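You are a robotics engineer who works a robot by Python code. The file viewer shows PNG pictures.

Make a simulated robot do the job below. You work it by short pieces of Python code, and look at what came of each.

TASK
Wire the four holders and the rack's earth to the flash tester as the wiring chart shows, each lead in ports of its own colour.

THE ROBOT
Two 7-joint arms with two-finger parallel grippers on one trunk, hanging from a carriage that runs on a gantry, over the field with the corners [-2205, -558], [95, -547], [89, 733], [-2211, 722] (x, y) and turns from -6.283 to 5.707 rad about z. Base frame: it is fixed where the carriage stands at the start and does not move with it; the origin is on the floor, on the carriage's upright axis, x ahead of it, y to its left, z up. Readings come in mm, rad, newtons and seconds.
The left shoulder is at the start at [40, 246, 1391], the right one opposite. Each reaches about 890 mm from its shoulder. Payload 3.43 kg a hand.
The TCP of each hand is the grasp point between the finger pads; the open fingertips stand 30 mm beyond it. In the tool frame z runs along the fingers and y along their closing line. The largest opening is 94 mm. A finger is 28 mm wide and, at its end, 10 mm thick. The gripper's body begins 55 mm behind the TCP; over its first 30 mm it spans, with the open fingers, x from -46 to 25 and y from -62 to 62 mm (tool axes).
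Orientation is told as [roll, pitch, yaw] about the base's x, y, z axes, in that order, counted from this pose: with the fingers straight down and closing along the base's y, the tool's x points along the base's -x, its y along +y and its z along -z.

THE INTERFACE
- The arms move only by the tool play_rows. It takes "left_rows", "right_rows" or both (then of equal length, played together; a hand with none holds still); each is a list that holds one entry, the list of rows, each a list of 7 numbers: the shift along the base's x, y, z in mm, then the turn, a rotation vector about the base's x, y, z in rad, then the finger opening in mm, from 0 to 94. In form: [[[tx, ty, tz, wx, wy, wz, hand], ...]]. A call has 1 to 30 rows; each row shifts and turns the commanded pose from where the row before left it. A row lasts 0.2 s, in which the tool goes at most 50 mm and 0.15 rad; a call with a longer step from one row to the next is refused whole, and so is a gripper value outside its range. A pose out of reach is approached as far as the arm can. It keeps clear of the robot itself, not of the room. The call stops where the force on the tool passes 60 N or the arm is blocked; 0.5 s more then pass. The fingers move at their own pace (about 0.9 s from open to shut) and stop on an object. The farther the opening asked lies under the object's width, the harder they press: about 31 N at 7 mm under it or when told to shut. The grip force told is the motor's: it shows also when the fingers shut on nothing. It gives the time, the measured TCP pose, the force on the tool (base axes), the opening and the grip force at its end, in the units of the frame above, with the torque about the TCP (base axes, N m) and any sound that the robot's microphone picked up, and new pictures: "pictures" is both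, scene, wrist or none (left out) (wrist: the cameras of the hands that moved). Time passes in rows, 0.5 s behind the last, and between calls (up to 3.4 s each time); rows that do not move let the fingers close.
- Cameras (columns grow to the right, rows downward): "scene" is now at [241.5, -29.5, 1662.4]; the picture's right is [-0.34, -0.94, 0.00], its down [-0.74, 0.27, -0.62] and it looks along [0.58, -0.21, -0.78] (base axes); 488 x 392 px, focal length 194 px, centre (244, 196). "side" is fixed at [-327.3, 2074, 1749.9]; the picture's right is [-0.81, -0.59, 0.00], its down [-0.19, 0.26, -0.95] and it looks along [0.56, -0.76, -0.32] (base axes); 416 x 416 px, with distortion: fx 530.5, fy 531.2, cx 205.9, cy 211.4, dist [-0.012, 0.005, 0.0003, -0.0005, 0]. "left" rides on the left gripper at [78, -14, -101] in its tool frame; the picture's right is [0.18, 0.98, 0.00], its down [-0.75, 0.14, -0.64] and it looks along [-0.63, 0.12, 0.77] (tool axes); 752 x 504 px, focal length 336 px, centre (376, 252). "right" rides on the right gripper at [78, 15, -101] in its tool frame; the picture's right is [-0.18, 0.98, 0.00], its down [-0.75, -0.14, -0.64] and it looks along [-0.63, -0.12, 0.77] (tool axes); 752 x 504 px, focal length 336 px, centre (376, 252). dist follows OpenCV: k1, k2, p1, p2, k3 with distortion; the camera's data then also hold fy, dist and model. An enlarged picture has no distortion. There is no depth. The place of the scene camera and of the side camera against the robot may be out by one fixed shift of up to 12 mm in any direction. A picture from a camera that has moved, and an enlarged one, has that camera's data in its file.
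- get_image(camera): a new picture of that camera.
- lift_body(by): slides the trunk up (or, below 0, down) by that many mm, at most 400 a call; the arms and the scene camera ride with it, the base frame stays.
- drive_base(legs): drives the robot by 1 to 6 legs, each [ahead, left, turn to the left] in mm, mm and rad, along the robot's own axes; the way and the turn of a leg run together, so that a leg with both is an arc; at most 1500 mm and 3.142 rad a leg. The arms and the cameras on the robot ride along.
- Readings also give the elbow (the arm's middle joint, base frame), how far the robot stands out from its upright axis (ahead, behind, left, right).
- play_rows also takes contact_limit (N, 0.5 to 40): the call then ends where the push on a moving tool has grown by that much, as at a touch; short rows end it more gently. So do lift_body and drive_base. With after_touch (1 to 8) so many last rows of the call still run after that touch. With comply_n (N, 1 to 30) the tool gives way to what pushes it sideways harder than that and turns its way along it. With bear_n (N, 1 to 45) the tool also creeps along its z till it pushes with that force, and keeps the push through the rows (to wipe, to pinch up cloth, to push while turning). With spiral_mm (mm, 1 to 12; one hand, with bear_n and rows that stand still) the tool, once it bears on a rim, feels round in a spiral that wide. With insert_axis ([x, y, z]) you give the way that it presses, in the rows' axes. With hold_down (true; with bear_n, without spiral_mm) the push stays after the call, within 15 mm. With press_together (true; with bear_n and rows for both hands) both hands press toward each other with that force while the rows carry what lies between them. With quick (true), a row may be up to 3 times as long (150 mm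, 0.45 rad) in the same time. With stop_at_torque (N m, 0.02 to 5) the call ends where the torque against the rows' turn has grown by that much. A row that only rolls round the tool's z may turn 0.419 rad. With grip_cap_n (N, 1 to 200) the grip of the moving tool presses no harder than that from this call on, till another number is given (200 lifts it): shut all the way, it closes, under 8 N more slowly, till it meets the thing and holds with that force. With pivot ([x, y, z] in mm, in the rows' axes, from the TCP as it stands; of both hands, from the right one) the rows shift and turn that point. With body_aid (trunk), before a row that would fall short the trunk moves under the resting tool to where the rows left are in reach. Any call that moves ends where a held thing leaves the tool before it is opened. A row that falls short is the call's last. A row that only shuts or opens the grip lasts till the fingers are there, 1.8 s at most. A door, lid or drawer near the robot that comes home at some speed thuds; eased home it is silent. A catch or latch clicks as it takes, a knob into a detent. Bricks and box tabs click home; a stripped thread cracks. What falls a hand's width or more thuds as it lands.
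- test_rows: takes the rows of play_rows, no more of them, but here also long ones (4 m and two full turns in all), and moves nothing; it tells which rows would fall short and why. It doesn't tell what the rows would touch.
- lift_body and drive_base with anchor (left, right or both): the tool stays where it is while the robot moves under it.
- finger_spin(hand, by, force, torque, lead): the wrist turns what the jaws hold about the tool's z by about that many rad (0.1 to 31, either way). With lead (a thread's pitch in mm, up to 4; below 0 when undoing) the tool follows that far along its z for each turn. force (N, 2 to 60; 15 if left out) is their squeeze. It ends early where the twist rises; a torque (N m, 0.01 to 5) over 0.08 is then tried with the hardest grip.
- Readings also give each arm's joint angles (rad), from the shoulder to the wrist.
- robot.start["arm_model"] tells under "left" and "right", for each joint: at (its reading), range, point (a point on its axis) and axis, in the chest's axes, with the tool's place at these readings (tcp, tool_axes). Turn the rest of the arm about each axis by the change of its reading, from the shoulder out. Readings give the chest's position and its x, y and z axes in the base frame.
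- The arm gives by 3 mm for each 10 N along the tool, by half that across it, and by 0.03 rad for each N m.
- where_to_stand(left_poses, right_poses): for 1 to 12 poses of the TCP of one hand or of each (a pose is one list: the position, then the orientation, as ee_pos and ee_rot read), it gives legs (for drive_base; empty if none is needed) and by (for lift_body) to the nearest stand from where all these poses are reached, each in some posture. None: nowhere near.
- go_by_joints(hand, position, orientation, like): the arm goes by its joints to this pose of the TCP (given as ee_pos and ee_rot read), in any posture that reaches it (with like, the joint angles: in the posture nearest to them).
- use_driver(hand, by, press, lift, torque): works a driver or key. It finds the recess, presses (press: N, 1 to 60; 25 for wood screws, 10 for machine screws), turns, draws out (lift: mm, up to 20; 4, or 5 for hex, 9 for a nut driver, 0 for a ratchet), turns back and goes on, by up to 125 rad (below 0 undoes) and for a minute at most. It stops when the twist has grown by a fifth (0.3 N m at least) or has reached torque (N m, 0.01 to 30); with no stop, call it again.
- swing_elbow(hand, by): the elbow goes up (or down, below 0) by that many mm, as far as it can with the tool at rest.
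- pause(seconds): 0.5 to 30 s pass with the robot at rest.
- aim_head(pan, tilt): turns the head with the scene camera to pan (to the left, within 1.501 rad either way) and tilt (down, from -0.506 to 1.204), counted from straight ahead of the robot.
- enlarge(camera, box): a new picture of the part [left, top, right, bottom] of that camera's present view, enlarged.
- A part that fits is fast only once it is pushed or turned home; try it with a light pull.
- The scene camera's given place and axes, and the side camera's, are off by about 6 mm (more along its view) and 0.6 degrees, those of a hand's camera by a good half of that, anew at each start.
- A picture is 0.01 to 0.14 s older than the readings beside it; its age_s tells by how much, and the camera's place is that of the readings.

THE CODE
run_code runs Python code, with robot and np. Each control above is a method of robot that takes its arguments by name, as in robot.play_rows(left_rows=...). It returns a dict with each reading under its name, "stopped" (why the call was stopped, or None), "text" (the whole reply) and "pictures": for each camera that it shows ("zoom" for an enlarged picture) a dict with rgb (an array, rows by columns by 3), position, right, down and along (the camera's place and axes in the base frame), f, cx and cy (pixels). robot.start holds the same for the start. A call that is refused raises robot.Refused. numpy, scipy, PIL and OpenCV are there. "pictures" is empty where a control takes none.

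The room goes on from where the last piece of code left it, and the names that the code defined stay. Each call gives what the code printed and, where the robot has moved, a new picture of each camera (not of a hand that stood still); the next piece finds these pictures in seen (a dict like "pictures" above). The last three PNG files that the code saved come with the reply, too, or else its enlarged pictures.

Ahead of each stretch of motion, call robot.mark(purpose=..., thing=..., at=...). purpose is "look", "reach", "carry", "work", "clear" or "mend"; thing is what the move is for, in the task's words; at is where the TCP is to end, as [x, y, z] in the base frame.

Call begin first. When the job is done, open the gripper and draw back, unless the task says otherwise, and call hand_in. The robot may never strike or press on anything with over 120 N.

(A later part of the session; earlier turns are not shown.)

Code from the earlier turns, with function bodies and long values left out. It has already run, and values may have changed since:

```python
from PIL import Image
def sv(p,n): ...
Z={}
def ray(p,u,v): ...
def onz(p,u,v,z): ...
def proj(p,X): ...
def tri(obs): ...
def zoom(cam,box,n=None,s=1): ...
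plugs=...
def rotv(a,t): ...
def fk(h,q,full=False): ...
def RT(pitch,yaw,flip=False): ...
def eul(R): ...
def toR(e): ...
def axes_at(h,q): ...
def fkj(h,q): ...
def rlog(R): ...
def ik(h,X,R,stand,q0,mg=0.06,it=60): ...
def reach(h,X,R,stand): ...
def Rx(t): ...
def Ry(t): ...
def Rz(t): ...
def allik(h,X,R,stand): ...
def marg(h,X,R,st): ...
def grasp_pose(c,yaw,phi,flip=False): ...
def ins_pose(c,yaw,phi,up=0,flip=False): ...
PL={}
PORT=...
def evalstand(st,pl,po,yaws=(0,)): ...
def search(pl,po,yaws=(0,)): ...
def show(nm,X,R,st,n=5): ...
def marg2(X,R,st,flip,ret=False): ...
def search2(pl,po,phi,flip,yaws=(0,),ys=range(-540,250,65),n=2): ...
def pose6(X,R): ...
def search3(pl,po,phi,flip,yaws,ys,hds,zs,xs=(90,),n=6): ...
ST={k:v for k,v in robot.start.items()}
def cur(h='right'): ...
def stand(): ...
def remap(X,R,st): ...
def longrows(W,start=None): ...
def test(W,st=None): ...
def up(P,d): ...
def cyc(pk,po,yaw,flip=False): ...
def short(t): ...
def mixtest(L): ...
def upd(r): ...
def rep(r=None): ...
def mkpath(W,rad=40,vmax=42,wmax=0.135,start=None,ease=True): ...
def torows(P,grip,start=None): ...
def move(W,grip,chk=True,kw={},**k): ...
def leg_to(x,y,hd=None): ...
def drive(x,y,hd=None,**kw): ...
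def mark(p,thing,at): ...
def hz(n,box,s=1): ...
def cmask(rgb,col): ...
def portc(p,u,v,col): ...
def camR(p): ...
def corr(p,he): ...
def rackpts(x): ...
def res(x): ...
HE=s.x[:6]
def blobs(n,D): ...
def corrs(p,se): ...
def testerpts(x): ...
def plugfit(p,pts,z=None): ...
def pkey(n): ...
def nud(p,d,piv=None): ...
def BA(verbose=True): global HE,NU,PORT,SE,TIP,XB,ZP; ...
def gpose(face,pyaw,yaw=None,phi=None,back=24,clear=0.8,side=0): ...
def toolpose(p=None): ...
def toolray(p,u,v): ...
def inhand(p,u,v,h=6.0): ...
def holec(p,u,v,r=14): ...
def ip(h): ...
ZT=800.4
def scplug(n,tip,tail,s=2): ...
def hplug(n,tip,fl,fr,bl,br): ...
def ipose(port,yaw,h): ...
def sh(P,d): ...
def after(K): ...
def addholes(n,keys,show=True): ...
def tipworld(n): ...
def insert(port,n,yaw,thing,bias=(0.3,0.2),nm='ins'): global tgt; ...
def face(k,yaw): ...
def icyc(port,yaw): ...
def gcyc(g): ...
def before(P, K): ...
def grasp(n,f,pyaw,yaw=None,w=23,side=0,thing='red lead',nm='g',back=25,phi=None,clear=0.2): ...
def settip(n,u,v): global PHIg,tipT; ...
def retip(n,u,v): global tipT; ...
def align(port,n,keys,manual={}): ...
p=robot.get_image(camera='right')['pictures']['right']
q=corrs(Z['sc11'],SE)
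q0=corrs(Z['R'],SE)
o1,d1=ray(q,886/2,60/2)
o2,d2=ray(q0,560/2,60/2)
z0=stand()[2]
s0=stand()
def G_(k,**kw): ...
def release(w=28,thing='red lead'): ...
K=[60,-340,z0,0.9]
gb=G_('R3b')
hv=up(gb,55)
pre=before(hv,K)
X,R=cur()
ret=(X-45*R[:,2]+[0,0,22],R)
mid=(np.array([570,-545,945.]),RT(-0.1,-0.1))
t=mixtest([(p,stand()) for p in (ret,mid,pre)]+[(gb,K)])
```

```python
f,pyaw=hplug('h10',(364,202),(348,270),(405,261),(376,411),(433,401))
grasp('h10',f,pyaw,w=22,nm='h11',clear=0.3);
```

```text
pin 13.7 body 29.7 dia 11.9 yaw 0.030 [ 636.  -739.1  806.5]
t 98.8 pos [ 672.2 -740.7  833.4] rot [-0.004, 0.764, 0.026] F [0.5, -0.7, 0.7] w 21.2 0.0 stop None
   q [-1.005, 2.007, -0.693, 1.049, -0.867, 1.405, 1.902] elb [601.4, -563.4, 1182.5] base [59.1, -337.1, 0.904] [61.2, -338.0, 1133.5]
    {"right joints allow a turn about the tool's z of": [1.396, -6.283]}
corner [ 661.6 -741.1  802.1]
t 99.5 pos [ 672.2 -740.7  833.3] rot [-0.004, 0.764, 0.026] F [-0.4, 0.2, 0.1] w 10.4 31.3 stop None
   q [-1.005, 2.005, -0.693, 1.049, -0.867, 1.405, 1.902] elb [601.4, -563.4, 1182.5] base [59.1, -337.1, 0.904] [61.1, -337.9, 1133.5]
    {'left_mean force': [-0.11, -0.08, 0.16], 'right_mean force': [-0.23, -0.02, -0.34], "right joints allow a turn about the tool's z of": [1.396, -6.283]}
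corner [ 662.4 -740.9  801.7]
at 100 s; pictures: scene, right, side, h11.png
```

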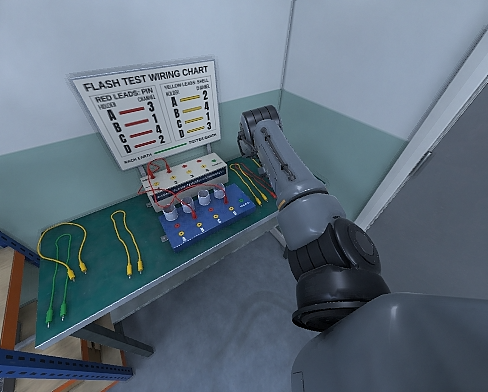

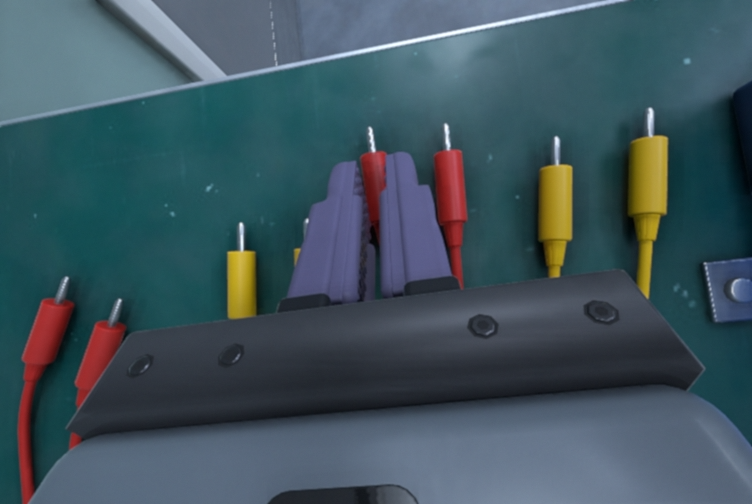

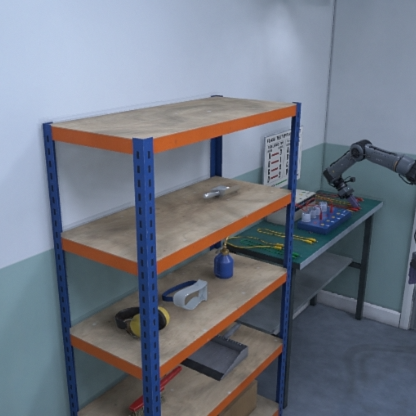

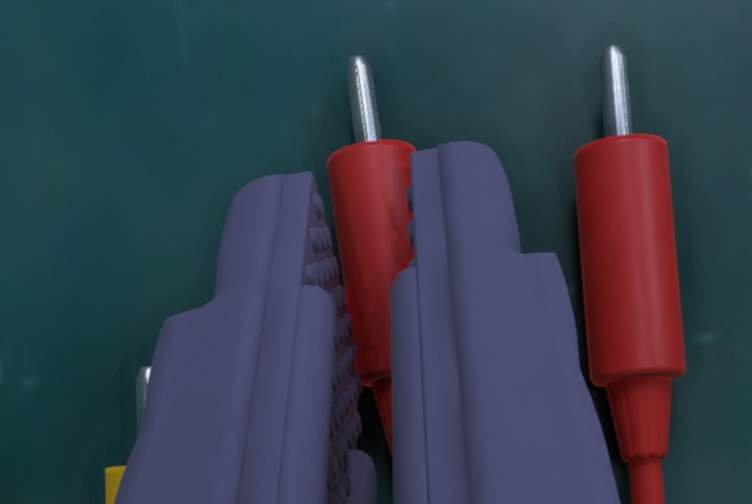

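```python
settip('h11',358,55)
X,R=cur();hov=ipose(PORT['r4'],0,14)
W=[(X+[15,3,60],R),(np.array([800,-690,965.]),RT(0.0,0.0)),sh(hov,[-3,-70,30]),up(hov,22),hov]
t=test(W+[up(hov,-36)]);print(t)
if 'every' in t:
    mark('carry','red lead',up(hov,-28)[0])
    r=move(W,0,rad=35)
    hz('i7',[300,30,450,180]);hz('i7w',[150,0,550,268]);zoom('scene',[160,130,290,235],'sc12',2)
```

```text
tipT [18.1  0.2 54.1] h 4.8 phi 0.763
every row is in reach
t 103.1 pos [ 911.2 -502.2  962.9] rot [0.003, -0.807, -0.003] F [0.1, -0.3, -0.4] w 10.0 31.0 stop None
   q [0.466, 1.95, -0.784, 1.695, -0.716, -0.318, 2.414] elb [513.9, -679.5, 1233.9] base [57.5, -336.8, 0.9] [60.9, -338.1, 1133.9]
    {"right joints allow a turn about the tool's z of": [0.698, -6.109]}
at 103 s; pictures: scene, right, side, i7.png, i7w.png, sc12.png
```

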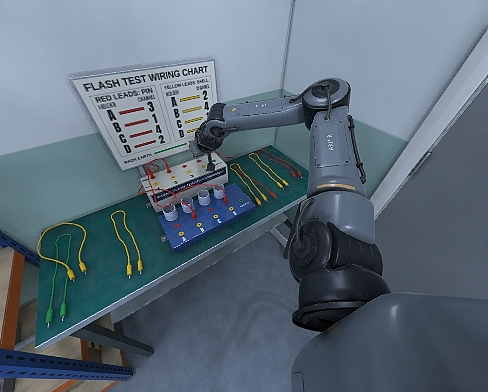

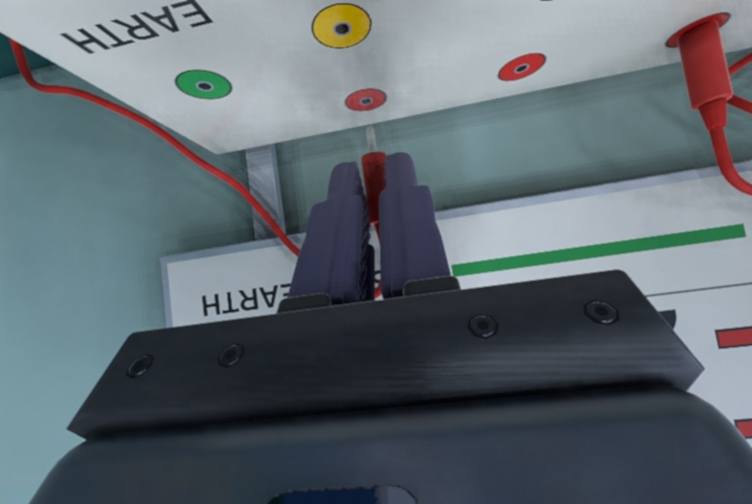

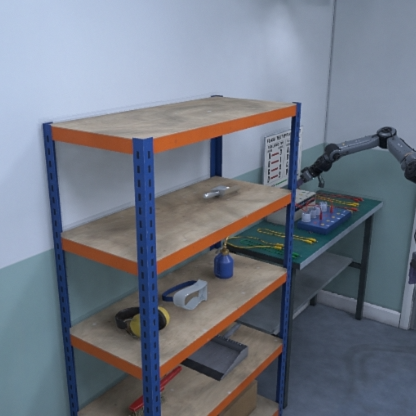

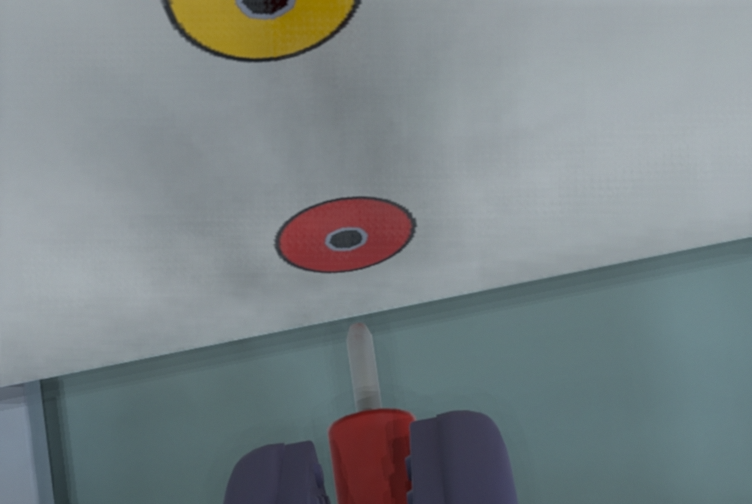

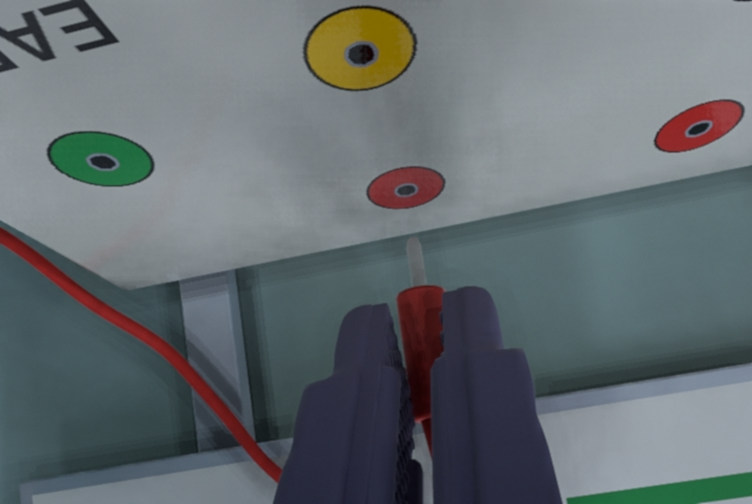

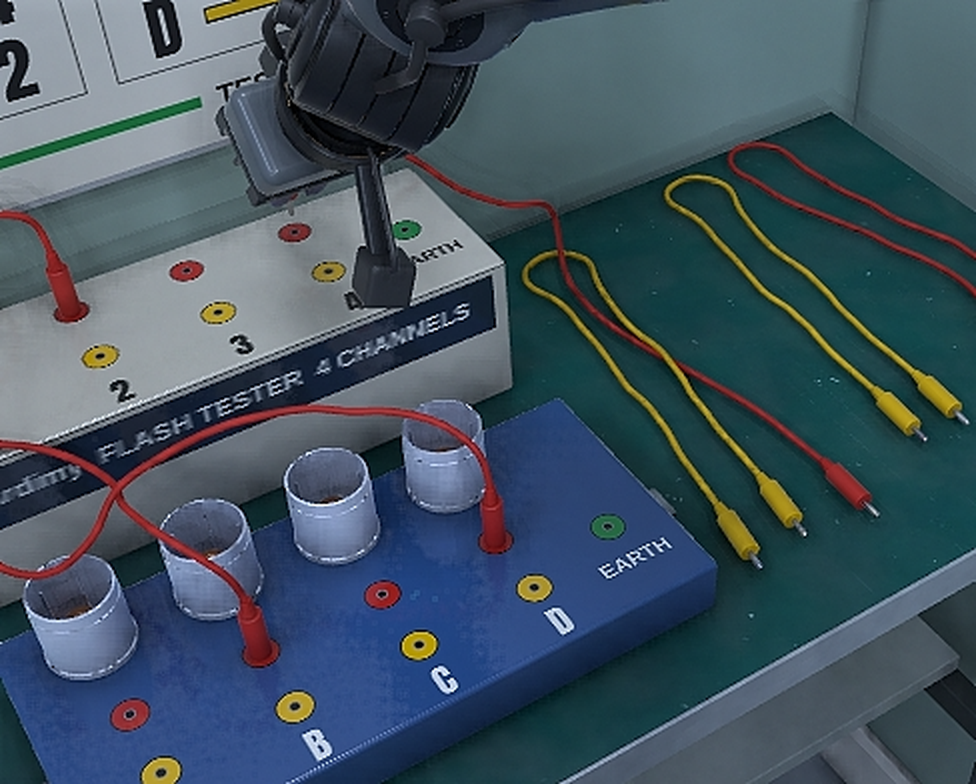

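```python
retip('i7',359,323)
d=align('r4','i7w',['r4','y4','gT','r3'])
if np.linalg.norm(d[:2])<3: r=insert('r4','i7w',0,'red lead',bias=(0,0));zoom('scene',[200,140,300,220],'sc13',2)
```

```text
tip shift [0.06, 0.15, 0.06]
i7w r4 [405.9 189.1] off mm [0.9 0.4]
i7w y4 [360.5  52.6] off mm [0.9 0.4]
i7w gT [102.6 161.2] off mm [1.  0.5]
i7w r3 [697.6 128. ] off mm [1.  0.4]
nu [-0.1 -0.6 -0.3 -0.1  0.6 -0.8] res [-0.   0.   0.   0.  -0.  -0.1 -0.  -0. ] d [  0.6  -0.2 -12.4]
t 107.0 pos [ 912.  -501.4  935.1] rot [0.002, -0.817, -0.001] F [-7.1, -0.3, 16.1] w 10.2 30.8 stop None
   q [0.456, 1.92, -0.84, 1.698, -0.646, -0.365, 2.407] elb [519.4, -680.3, 1226.1] base [57.5, -336.8, 0.898] [61.6, -338.2, 1134.0]
    {"right joints allow a turn about the tool's z of": [0.698, -6.109], 'heard': 'snap'}
tip-port [  0.7   1.  -15.1] heard snap
at 107 s; pictures: scene, right, side, ins.png, sc13.png
```

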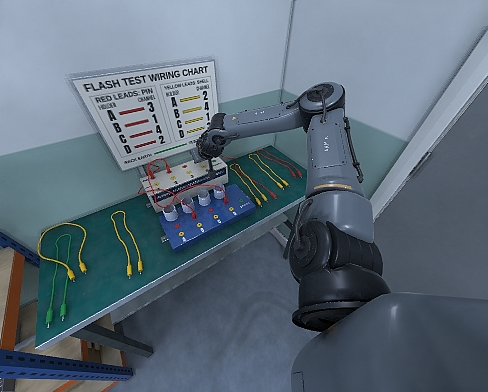

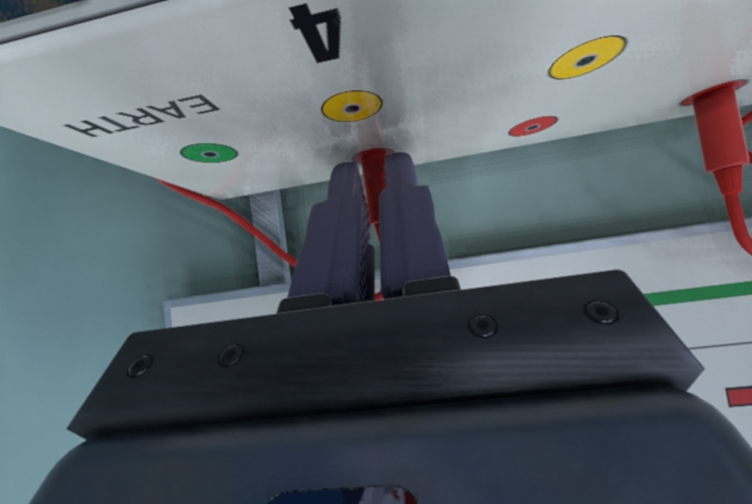

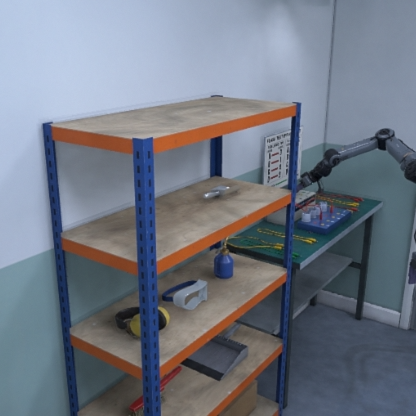

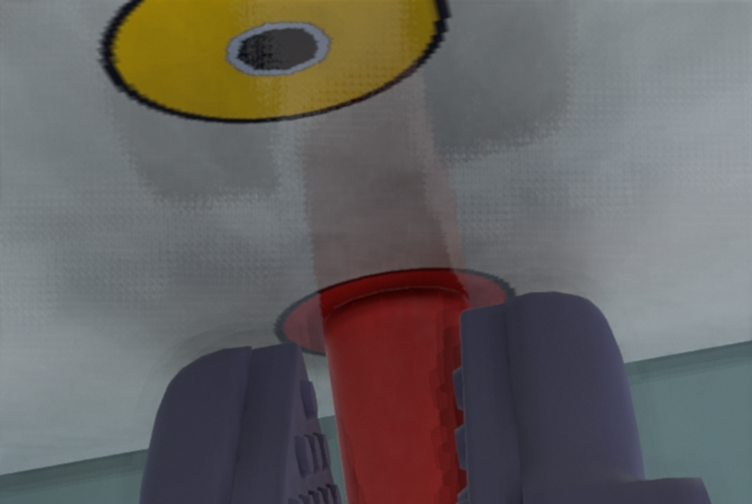

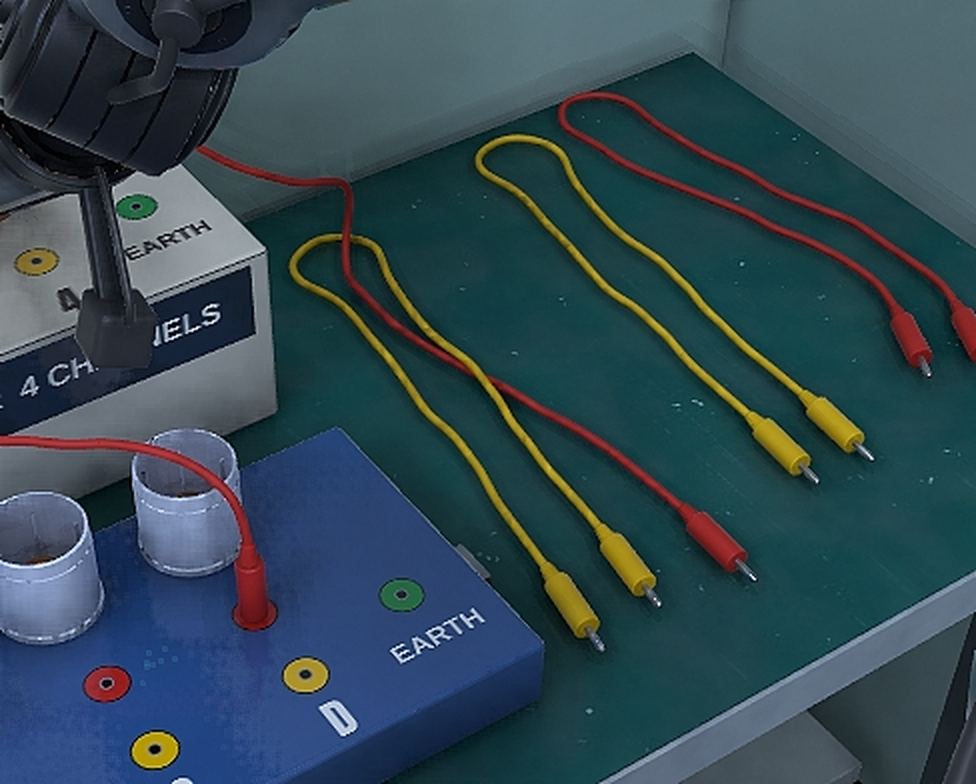

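```python
f,pyaw=scplug('sc13',(660,606),(613,539));print(f,pyaw,scplug('sc13',(756,581),(695,517)))
g=gpose(f,pyaw,back=25)
release();X,R=cur()
W=[(X-50*R[:,2]+[0,0,20],R),(np.array([770,-610,990.]),RT(0.0,-0.1)),up(g,95),up(g,35)]
t=test(W+[g]);print(t)
if 'every' in t:
    mark('reach','yellow lead hooked over the red lead',g[0])
    r=move(W,25,rad=30)
    hz('h12',[270,100,490,270])
```

```text
[ 652.9 -667.1  806.5] -0.18096033278495852 (array([ 641.4, -710.3,  806.5]), np.float64(-0.0671903456146089))
every row is in reach
t 111.6 pos [ 688.5 -674.5  866.9] rot [0.007, 0.767, -0.177] F [-0.2, 0.1, 0.0] w 25.2 0.1 stop None
   q [-0.874, 2.072, -0.7, 1.096, -0.965, 1.539, 2.047] elb [595.4, -549.3, 1204.6] base [57.6, -336.7, 0.9] [61.3, -338.0, 1133.6]
    {"right joints allow a turn about the tool's z of": [1.396, -6.283]}
at 112 s; pictures: scene, right, side, h12.png
```

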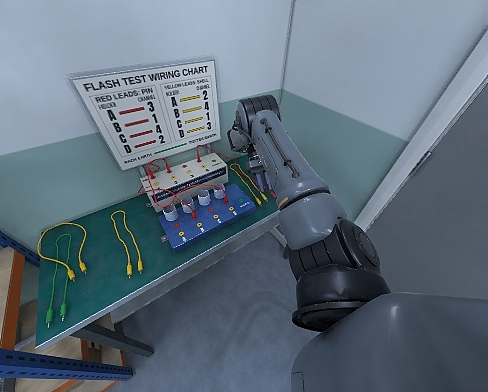

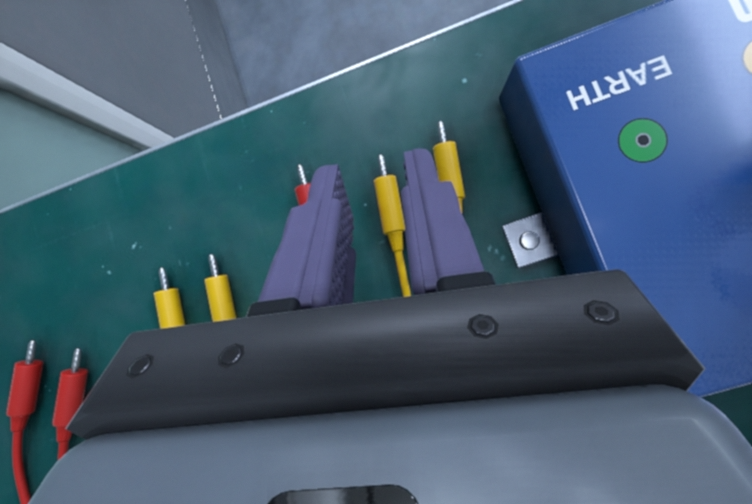

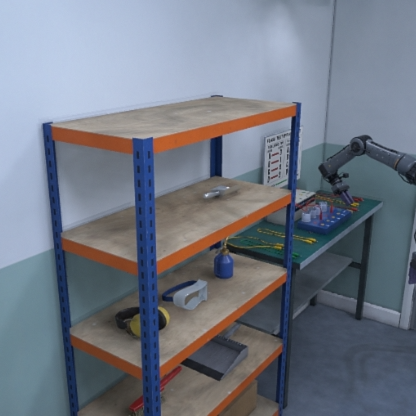

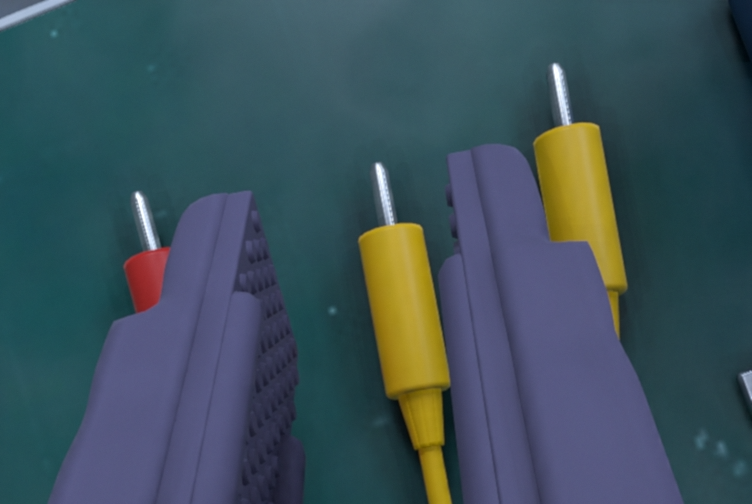

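```python
f,pyaw=hplug('h12',(378,162),(359,239),(422,228),(386,396),(450,386))
grasp('h12',f,pyaw,w=23,nm='h13',clear=0.3,thing='yellow lead hooked over the red lead')
if 9<ST['right_gripper_width']<12.5:
    X,R=cur();g=gpose([640,-745,ZP],0.08,back=25,clear=0);g=(np.r_[g[0][:2],X[2]+0.6],g[1])
    mark('carry','yellow lead hooked over the red lead',g[0])
    r=move([(X+[-3,0,42],R),up(g,42),up(g,6),g],0,rad=14,vmax=20)
    hz('h14',[230,80,530,280])
```

```text
pin 13.8 body 29.8 dia 11.8 yaw -0.154 [ 653.4 -667.7  806.5]
t 113.5 pos [ 688.5 -670.8  831. ] rot [0.007, 0.773, -0.155] F [-0.5, 0.6, 0.8] w 23.2 0.2 stop None
   q [-0.984, 2.026, -0.574, 1.063, -0.911, 1.489, 2.108] elb [602.8, -552.5, 1183.8] base [57.6, -336.7, 0.9] [61.3, -338.0, 1133.6]
    {"right joints allow a turn about the tool's z of": [1.047, -6.283]}
corner [ 677.7 -668.9  799.7]
t 114.2 pos [ 688.3 -670.8  831.1] rot [0.002, 0.765, -0.157] F [1.1, 0.7, -0.5] w 10.9 30.9 stop None
   q [-0.967, 2.025, -0.576, 1.07, -0.923, 1.473, 2.107] elb [599.1, -556.7, 1188.4] base [57.6, -336.7, 0.9] [61.1, -337.9, 1133.6]
    {'left_mean force': [0.01, 0.27, 0.1], 'right_mean force': [-0.06, -0.19, 0.22], "right joints allow a turn about the tool's z of": [1.047, -6.283]}
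corner [ 678.4 -669.7  799.8]
t 116.5 pos [ 676.  -742.   832.8] rot [0.0, 0.774, 0.084] F [0.7, 0.5, -0.6] w 10.9 30.9 stop None
   q [-1.038, 2.026, -0.695, 1.056, -0.805, 1.396, 1.913] elb [600.6, -555.5, 1180.3] base [57.6, -336.8, 0.9] [61.2, -337.9, 1133.6]
    {"right joints allow a turn about the tool's z of": [1.222, -6.283]}
at 117 s; pictures: scene, right, side, h13.png, h14.png
```

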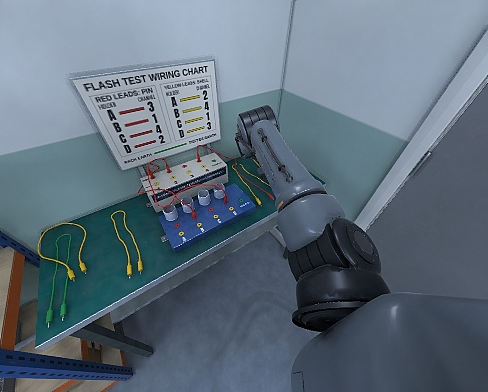

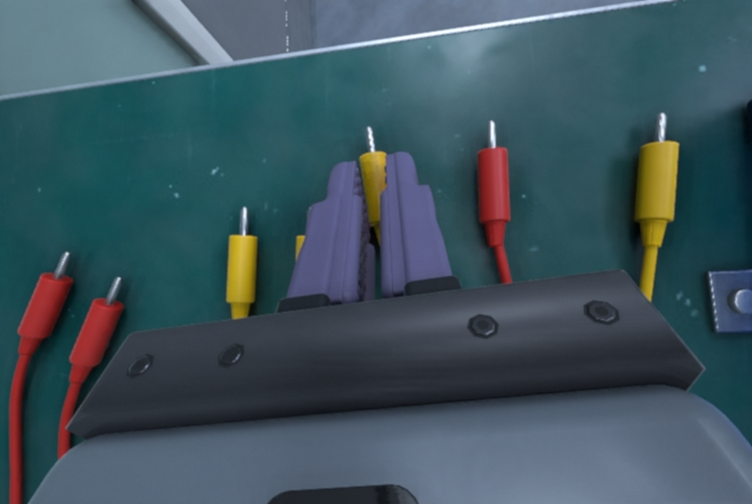

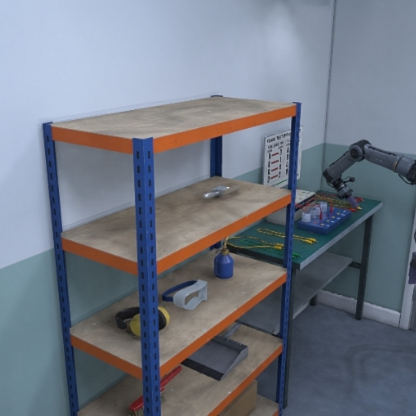

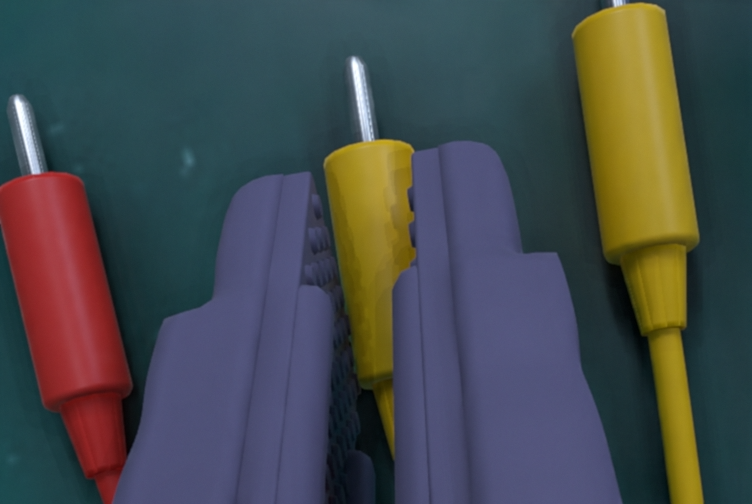

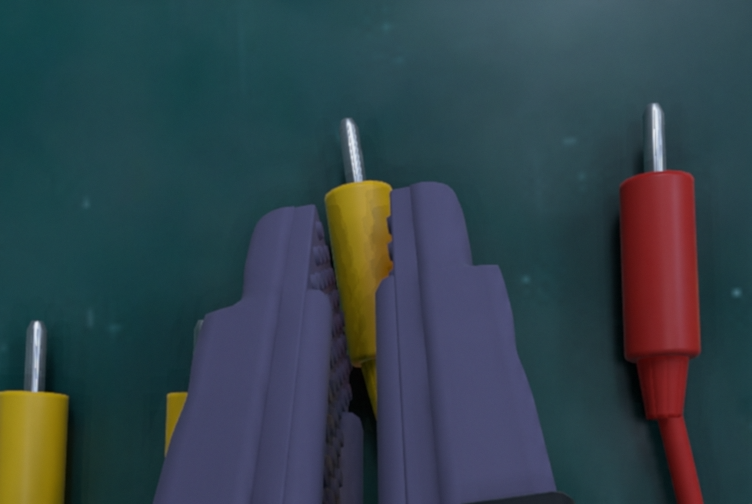

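```python
f,pyaw=hplug('h14',(654,102),(620,184),(694,177),(626,359),(702,353))
g=gpose(f,pyaw,back=25)
release(23,'yellow lead hooked over the red lead');X,R=cur()
mark('reach','red lead',g[0])
r=move([(X+[0,0,30],R),up(g,28)],24,rad=12,vmax=20)
hz('h15',[270,100,490,270]);zoom('scene',[200,140,300,220],'sc14',2);zoom('side',[310,185,370,235],'x3',2);
```

```text
pin 13.8 body 30.2 dia 12.2 yaw -0.040 [ 642.8 -694.8  806.5]
t 119.1 pos [ 679.4 -697.   859.9] rot [-0.008, 0.768, -0.042] F [0.0, 0.2, -1.0] w 23.4 0.1 stop None
   q [-0.89, 2.084, -0.719, 1.134, -0.944, 1.438, 1.953] elb [596.5, -548.3, 1208.0] base [57.6, -336.7, 0.9] [61.2, -338.0, 1133.6]
    {"right joints allow a turn about the tool's z of": [1.396, -6.283]}
at 120 s; pictures: scene, right, side, h15.png, sc14.png, x3.png
```

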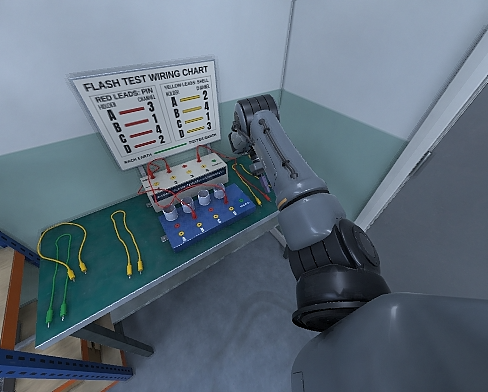

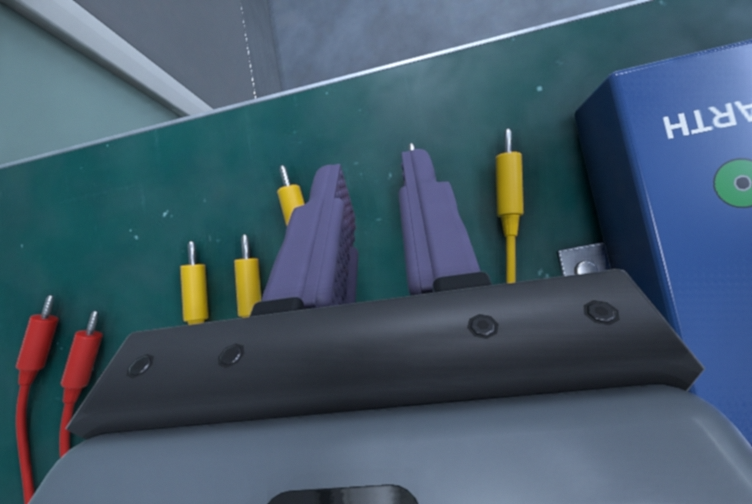

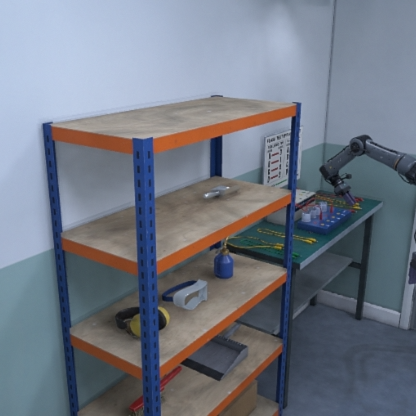

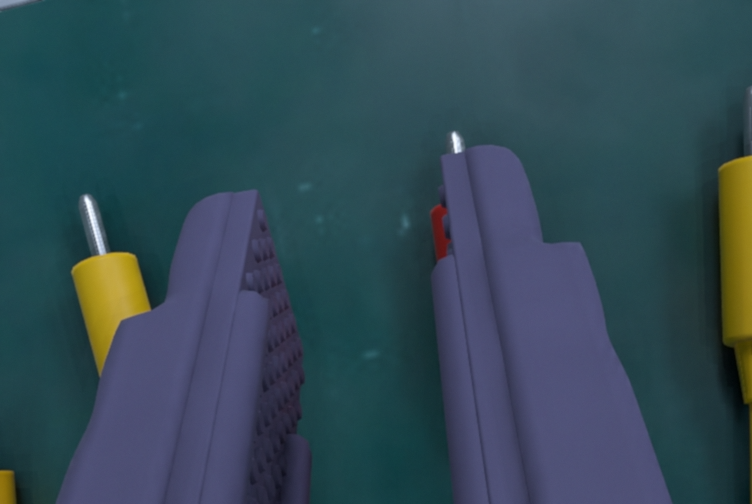

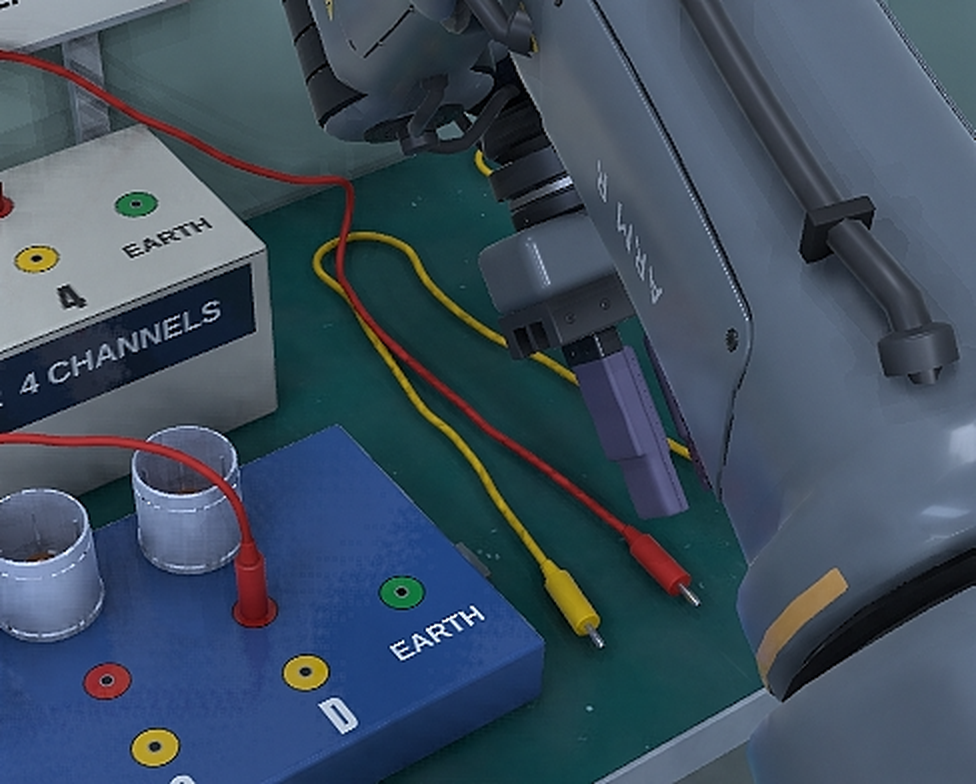

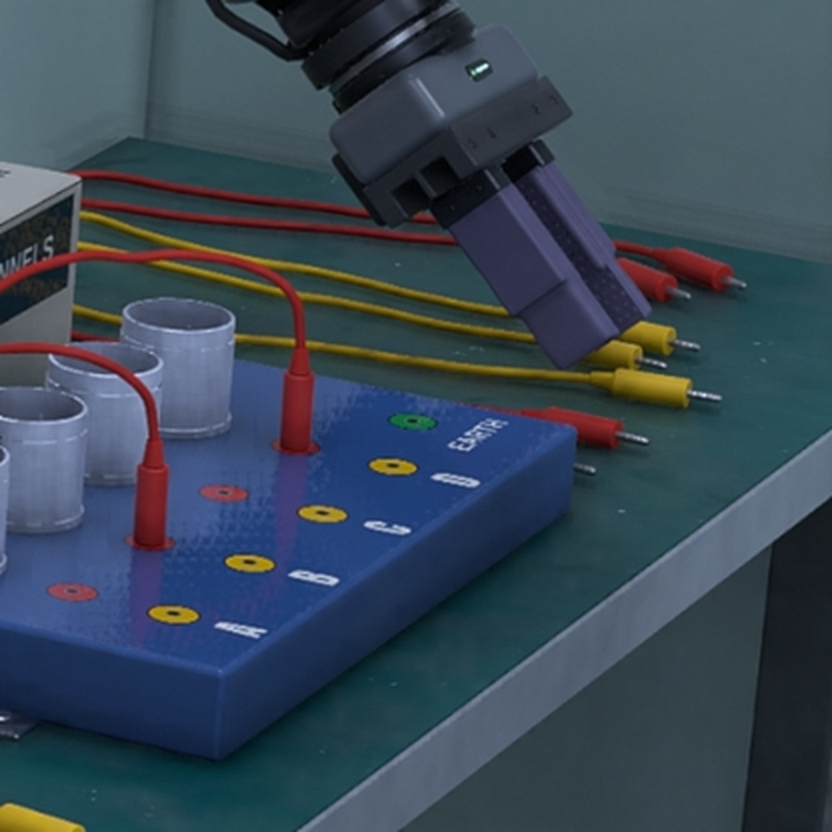

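```python
hz('h15b',[270,100,490,270]);print('change',np.abs(Z['h15b']['rgb'].astype(int)-Z['h15']['rgb'])[120:260,420:480].mean())
fs,pyaw=scplug('sc14',(698,604),(638,543))
A=onz(corr(Z['h15'],HE),454,131,ZP);f=A+13.7*np.array([np.cos(pyaw),np.sin(pyaw),0]);print(fs,f,pyaw)
Image.fromarray(Z['h15b']['rgb']).save('tmp.png')
```

```text
change 21.148015873015872
[ 643.9 -678.5  806.5] [ 643.5 -679.3  806.5] -0.028434544910073693
at 123 s; pictures: h15b.png, tmp.png
```

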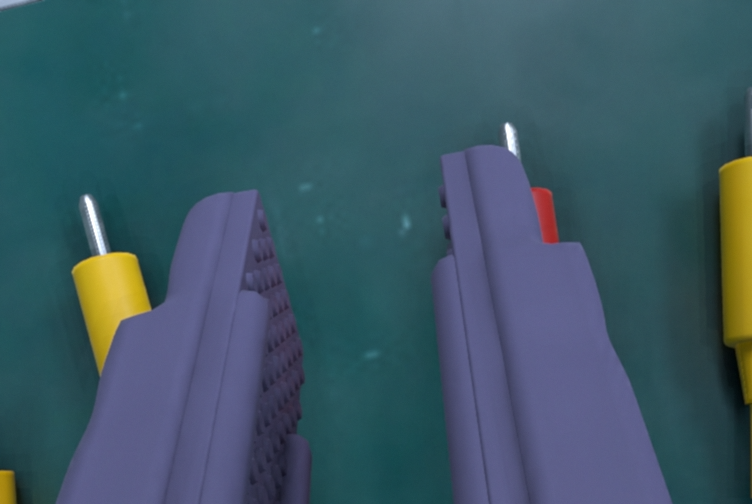

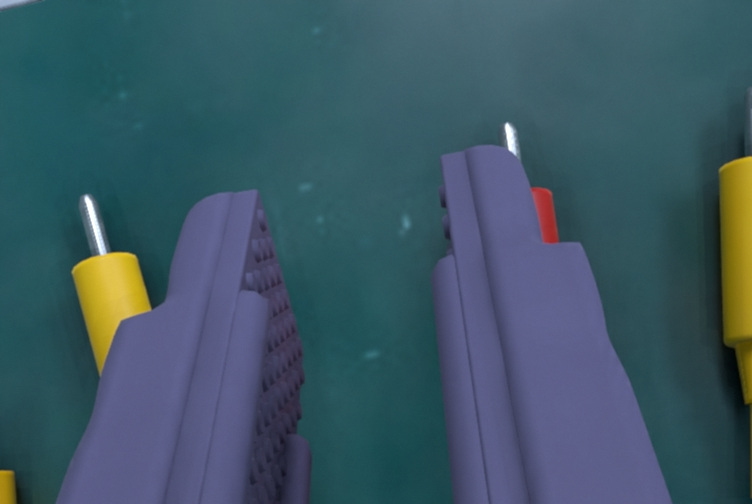

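```python
hz('h15c',[300,100,520,270]);zoom('scene',[235,170,295,220],'sc15',2);print(robot.get_image(camera='right')['text'][:200])
```

```text
taken
at 125 s; pictures: h15c.png, sc15.png
```

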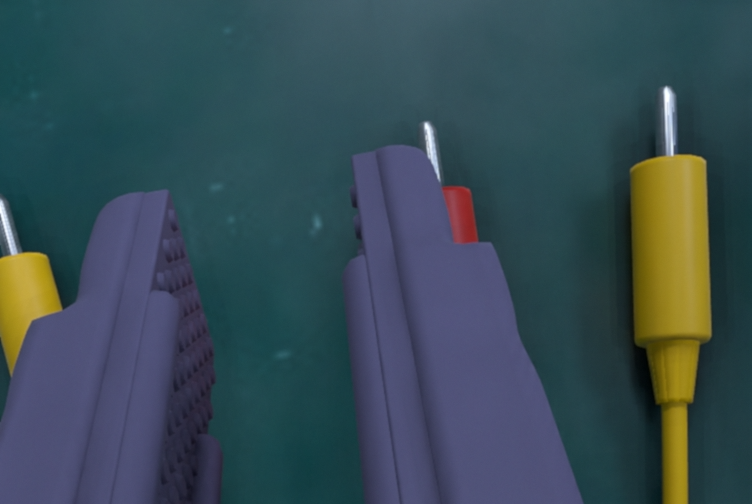

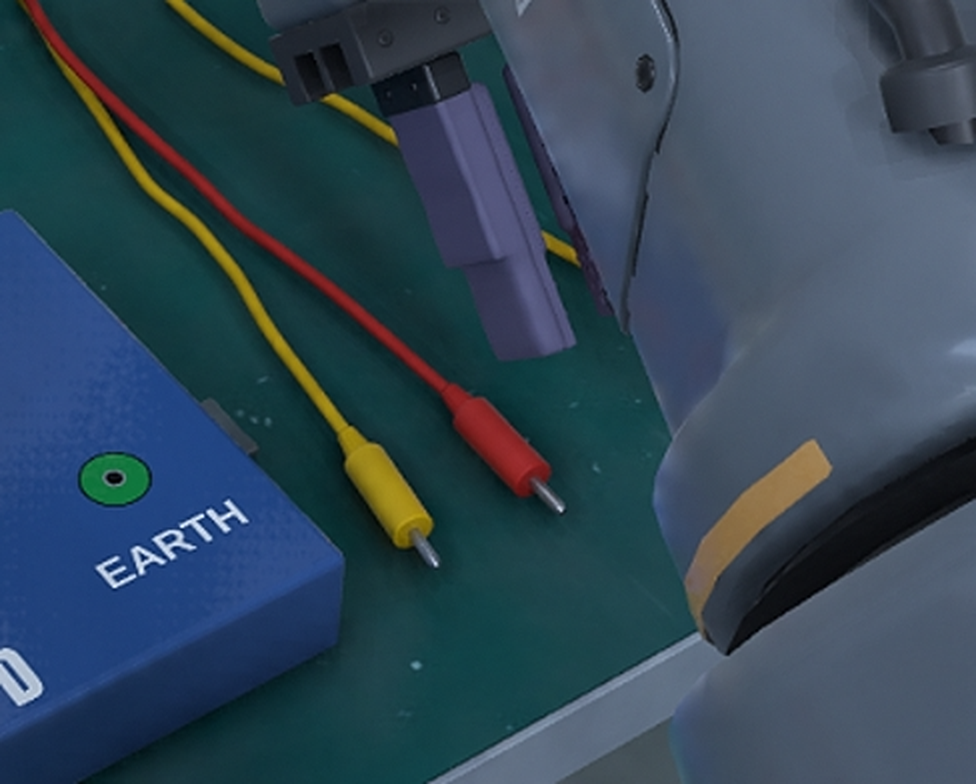

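```python
fs,pyaw=scplug('sc15',(563,513),(469,412))
A=onz(corr(Z['h15c'],HE),426,121,ZP);f=A+13.7*np.array([np.cos(pyaw),np.sin(pyaw),0]);print(fs,f,pyaw)
grasp('h15c',f,pyaw,w=27,nm='h16',clear=0.3);
```

```text
[ 643.5 -669.   806.5] [ 644.2 -668.9  806.5] -0.05005084940192649
t 127.5 pos [ 679.9 -670.   831.6] rot [0.004, 0.763, -0.05] F [-0.1, -0.3, 0.6] w 26.4 0.0 stop None
   q [-0.925, 2.053, -0.595, 1.141, -0.953, 1.388, 2.028] elb [601.5, -552.8, 1198.7] base [57.6, -336.7, 0.9] [61.2, -338.0, 1133.6]
    {"right joints allow a turn about the tool's z of": [1.396, -6.283]}
corner [ 669.3 -669.3  800.2]
t 128.2 pos [ 679.9 -670.   831.5] rot [0.004, 0.763, -0.05] F [0.3, 0.7, -0.5] w 10.2 31.1 stop None
   q [-0.925, 2.053, -0.595, 1.141, -0.953, 1.388, 2.03] elb [601.5, -552.8, 1198.7] base [57.6, -336.7, 0.9] [61.1, -337.9, 1133.6]
    {'left_mean force': [0.02, 0.36, 0.05], 'right_mean force': [0.55, -0.12, -0.23], "right joints allow a turn about the tool's z of": [1.396, -6.283]}
corner [ 669.  -670.5  800.4]
at 128 s; pictures: scene, right, side, h16.png
```

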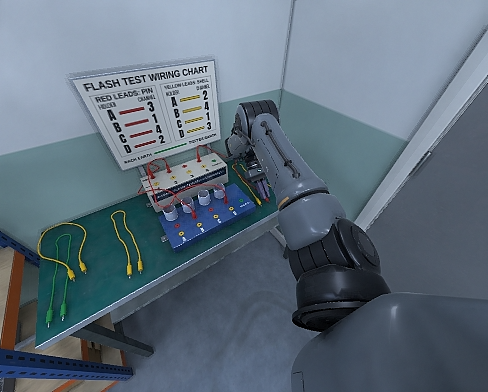

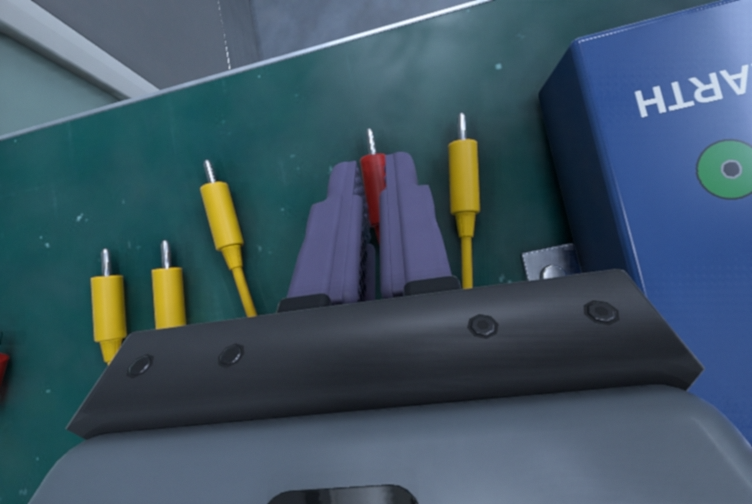

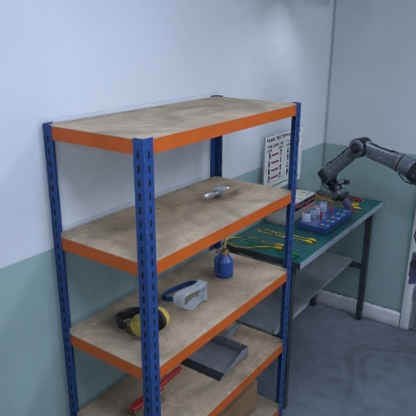

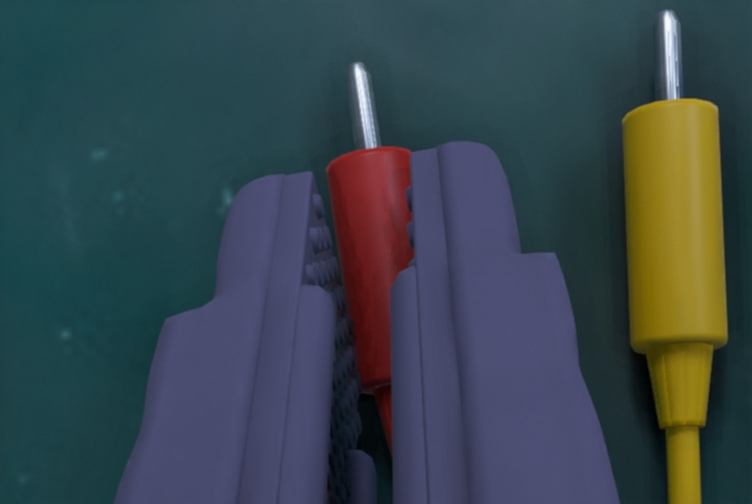

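```python
settip('h16',357,62)
X,R=cur();hov=ipose(PORT['rC'],0,14);z0=stand()[2];best=None
for K2 in ([-110,-300,z0,0.9],[-120,-220,z0,0.9],[-130,-340,z0,0.9],[-100,-200,z0,0.8]):
    pre=before(sh(hov,[-12,-10,105]),K2)
    W=[(X+[5,0,70],R),(np.array([745,-620,965.]),RT(0.1,0)),pre]
    t=mixtest([(p,stand()) for p in W]+[(p,K2) for p in [hov,up(hov,-38),sh(hov,[-32,0,20])]]);print(K2,pre[0],t)
```

```text
tipT [17.9  0.1 52.2] h 6.0 phi 0.764
[-110, -300, 1133.6, 0.9] [ 842.2 -483.6 1003.1] ok
[-120, -220, 1133.6, 0.9] [ 852.2 -563.6 1003.1] ok
[-130, -340, 1133.6, 0.9] [ 862.2 -443.6 1003.1] ok
[-100, -200, 1133.6, 0.8] [ 852.8 -505.4 1003.1] ok
at 128 s; pictures: scene, side
```

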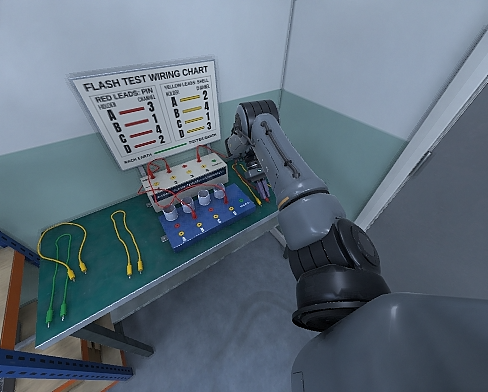

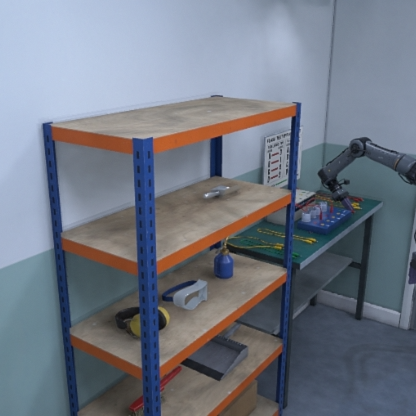

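```python
def rackcarry(port,K2,mid,thing,lift=70,off=(-12,-10,105),yaw=0,nm='i',box=[150,120,290,232]):
    global hov
    X,R=cur();hov=ipose(PORT[port],yaw,14)
    pre=before(sh(hov,off),K2);W=[(X+[5,0,lift],R)]+mid+[pre]
    t=mixtest([(p,stand()) for p in W]+[(p,K2) for p in [hov,up(hov,-38),sh(hov,[-32,0,20])]]);print(pre[0],t)
    if t!='ok': return
    mark('carry',thing,up(hov,-28)[0])
    move(W,0,rad=35)
    r=drive(K2[0],K2[1],K2[3])
    if r['stopped']: return
    move([up(hov,25),hov],0,rad=15,vmax=30)
    hz(nm,[300,30,450,180]);hz(nm+'w',[150,0,550,268]);zoom('scene',box,nm+'s',2)
rackcarry('rC',[-100,-180,z0,0.9],[(np.array([745,-660,955.]),RT(0.1,0))],'red lead',nm='i8')
```

```text
[ 832.2 -603.6 1003.1] ok
t 131.4 pos [ 832.3 -604.2 1004.9] rot [0.001, -0.805, -0.007] F [0.4, 0.0, -1.2] w 10.2 30.9 stop None
   q [0.698, 2.328, -1.148, 1.946, -0.531, -0.173, 2.395] elb [403.8, -724.8, 1306.8] base [57.6, -336.7, 0.9] [58.8, -337.7, 1131.6]
    {"right joints allow a turn about the tool's z of": [0.698, -5.585]}
t 133.4 pos [ 674.8 -445.4 1002.9] rot [0.002, -0.804, -0.003] F [-0.3, -0.6, -0.5] w 10.2 31.0 stop None
   q [0.698, 2.328, -1.148, 1.946, -0.531, -0.173, 2.395] elb [250.5, -565.4, 1303.2] base [-100.1, -179.5, 0.898] [-98.4, -180.0, 1132.0]
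t 134.9 pos [ 682.5 -435.4  899.3] rot [0.001, -0.806, -0.003] F [-0.5, -0.2, -0.1] w 10.2 31.2 stop None
   q [0.696, 2.14, -1.346, 1.899, -0.349, -0.346, 2.337] elb [298.4, -564.4, 1253.7] base [-100.4, -179.3, 0.898] [-98.1, -180.3, 1132.0]
    {"right joints allow a turn about the tool's z of": [0.873, -5.934]}
at 135 s; pictures: scene, right, left, side, i8.png, i8w.png, i8s.png
```

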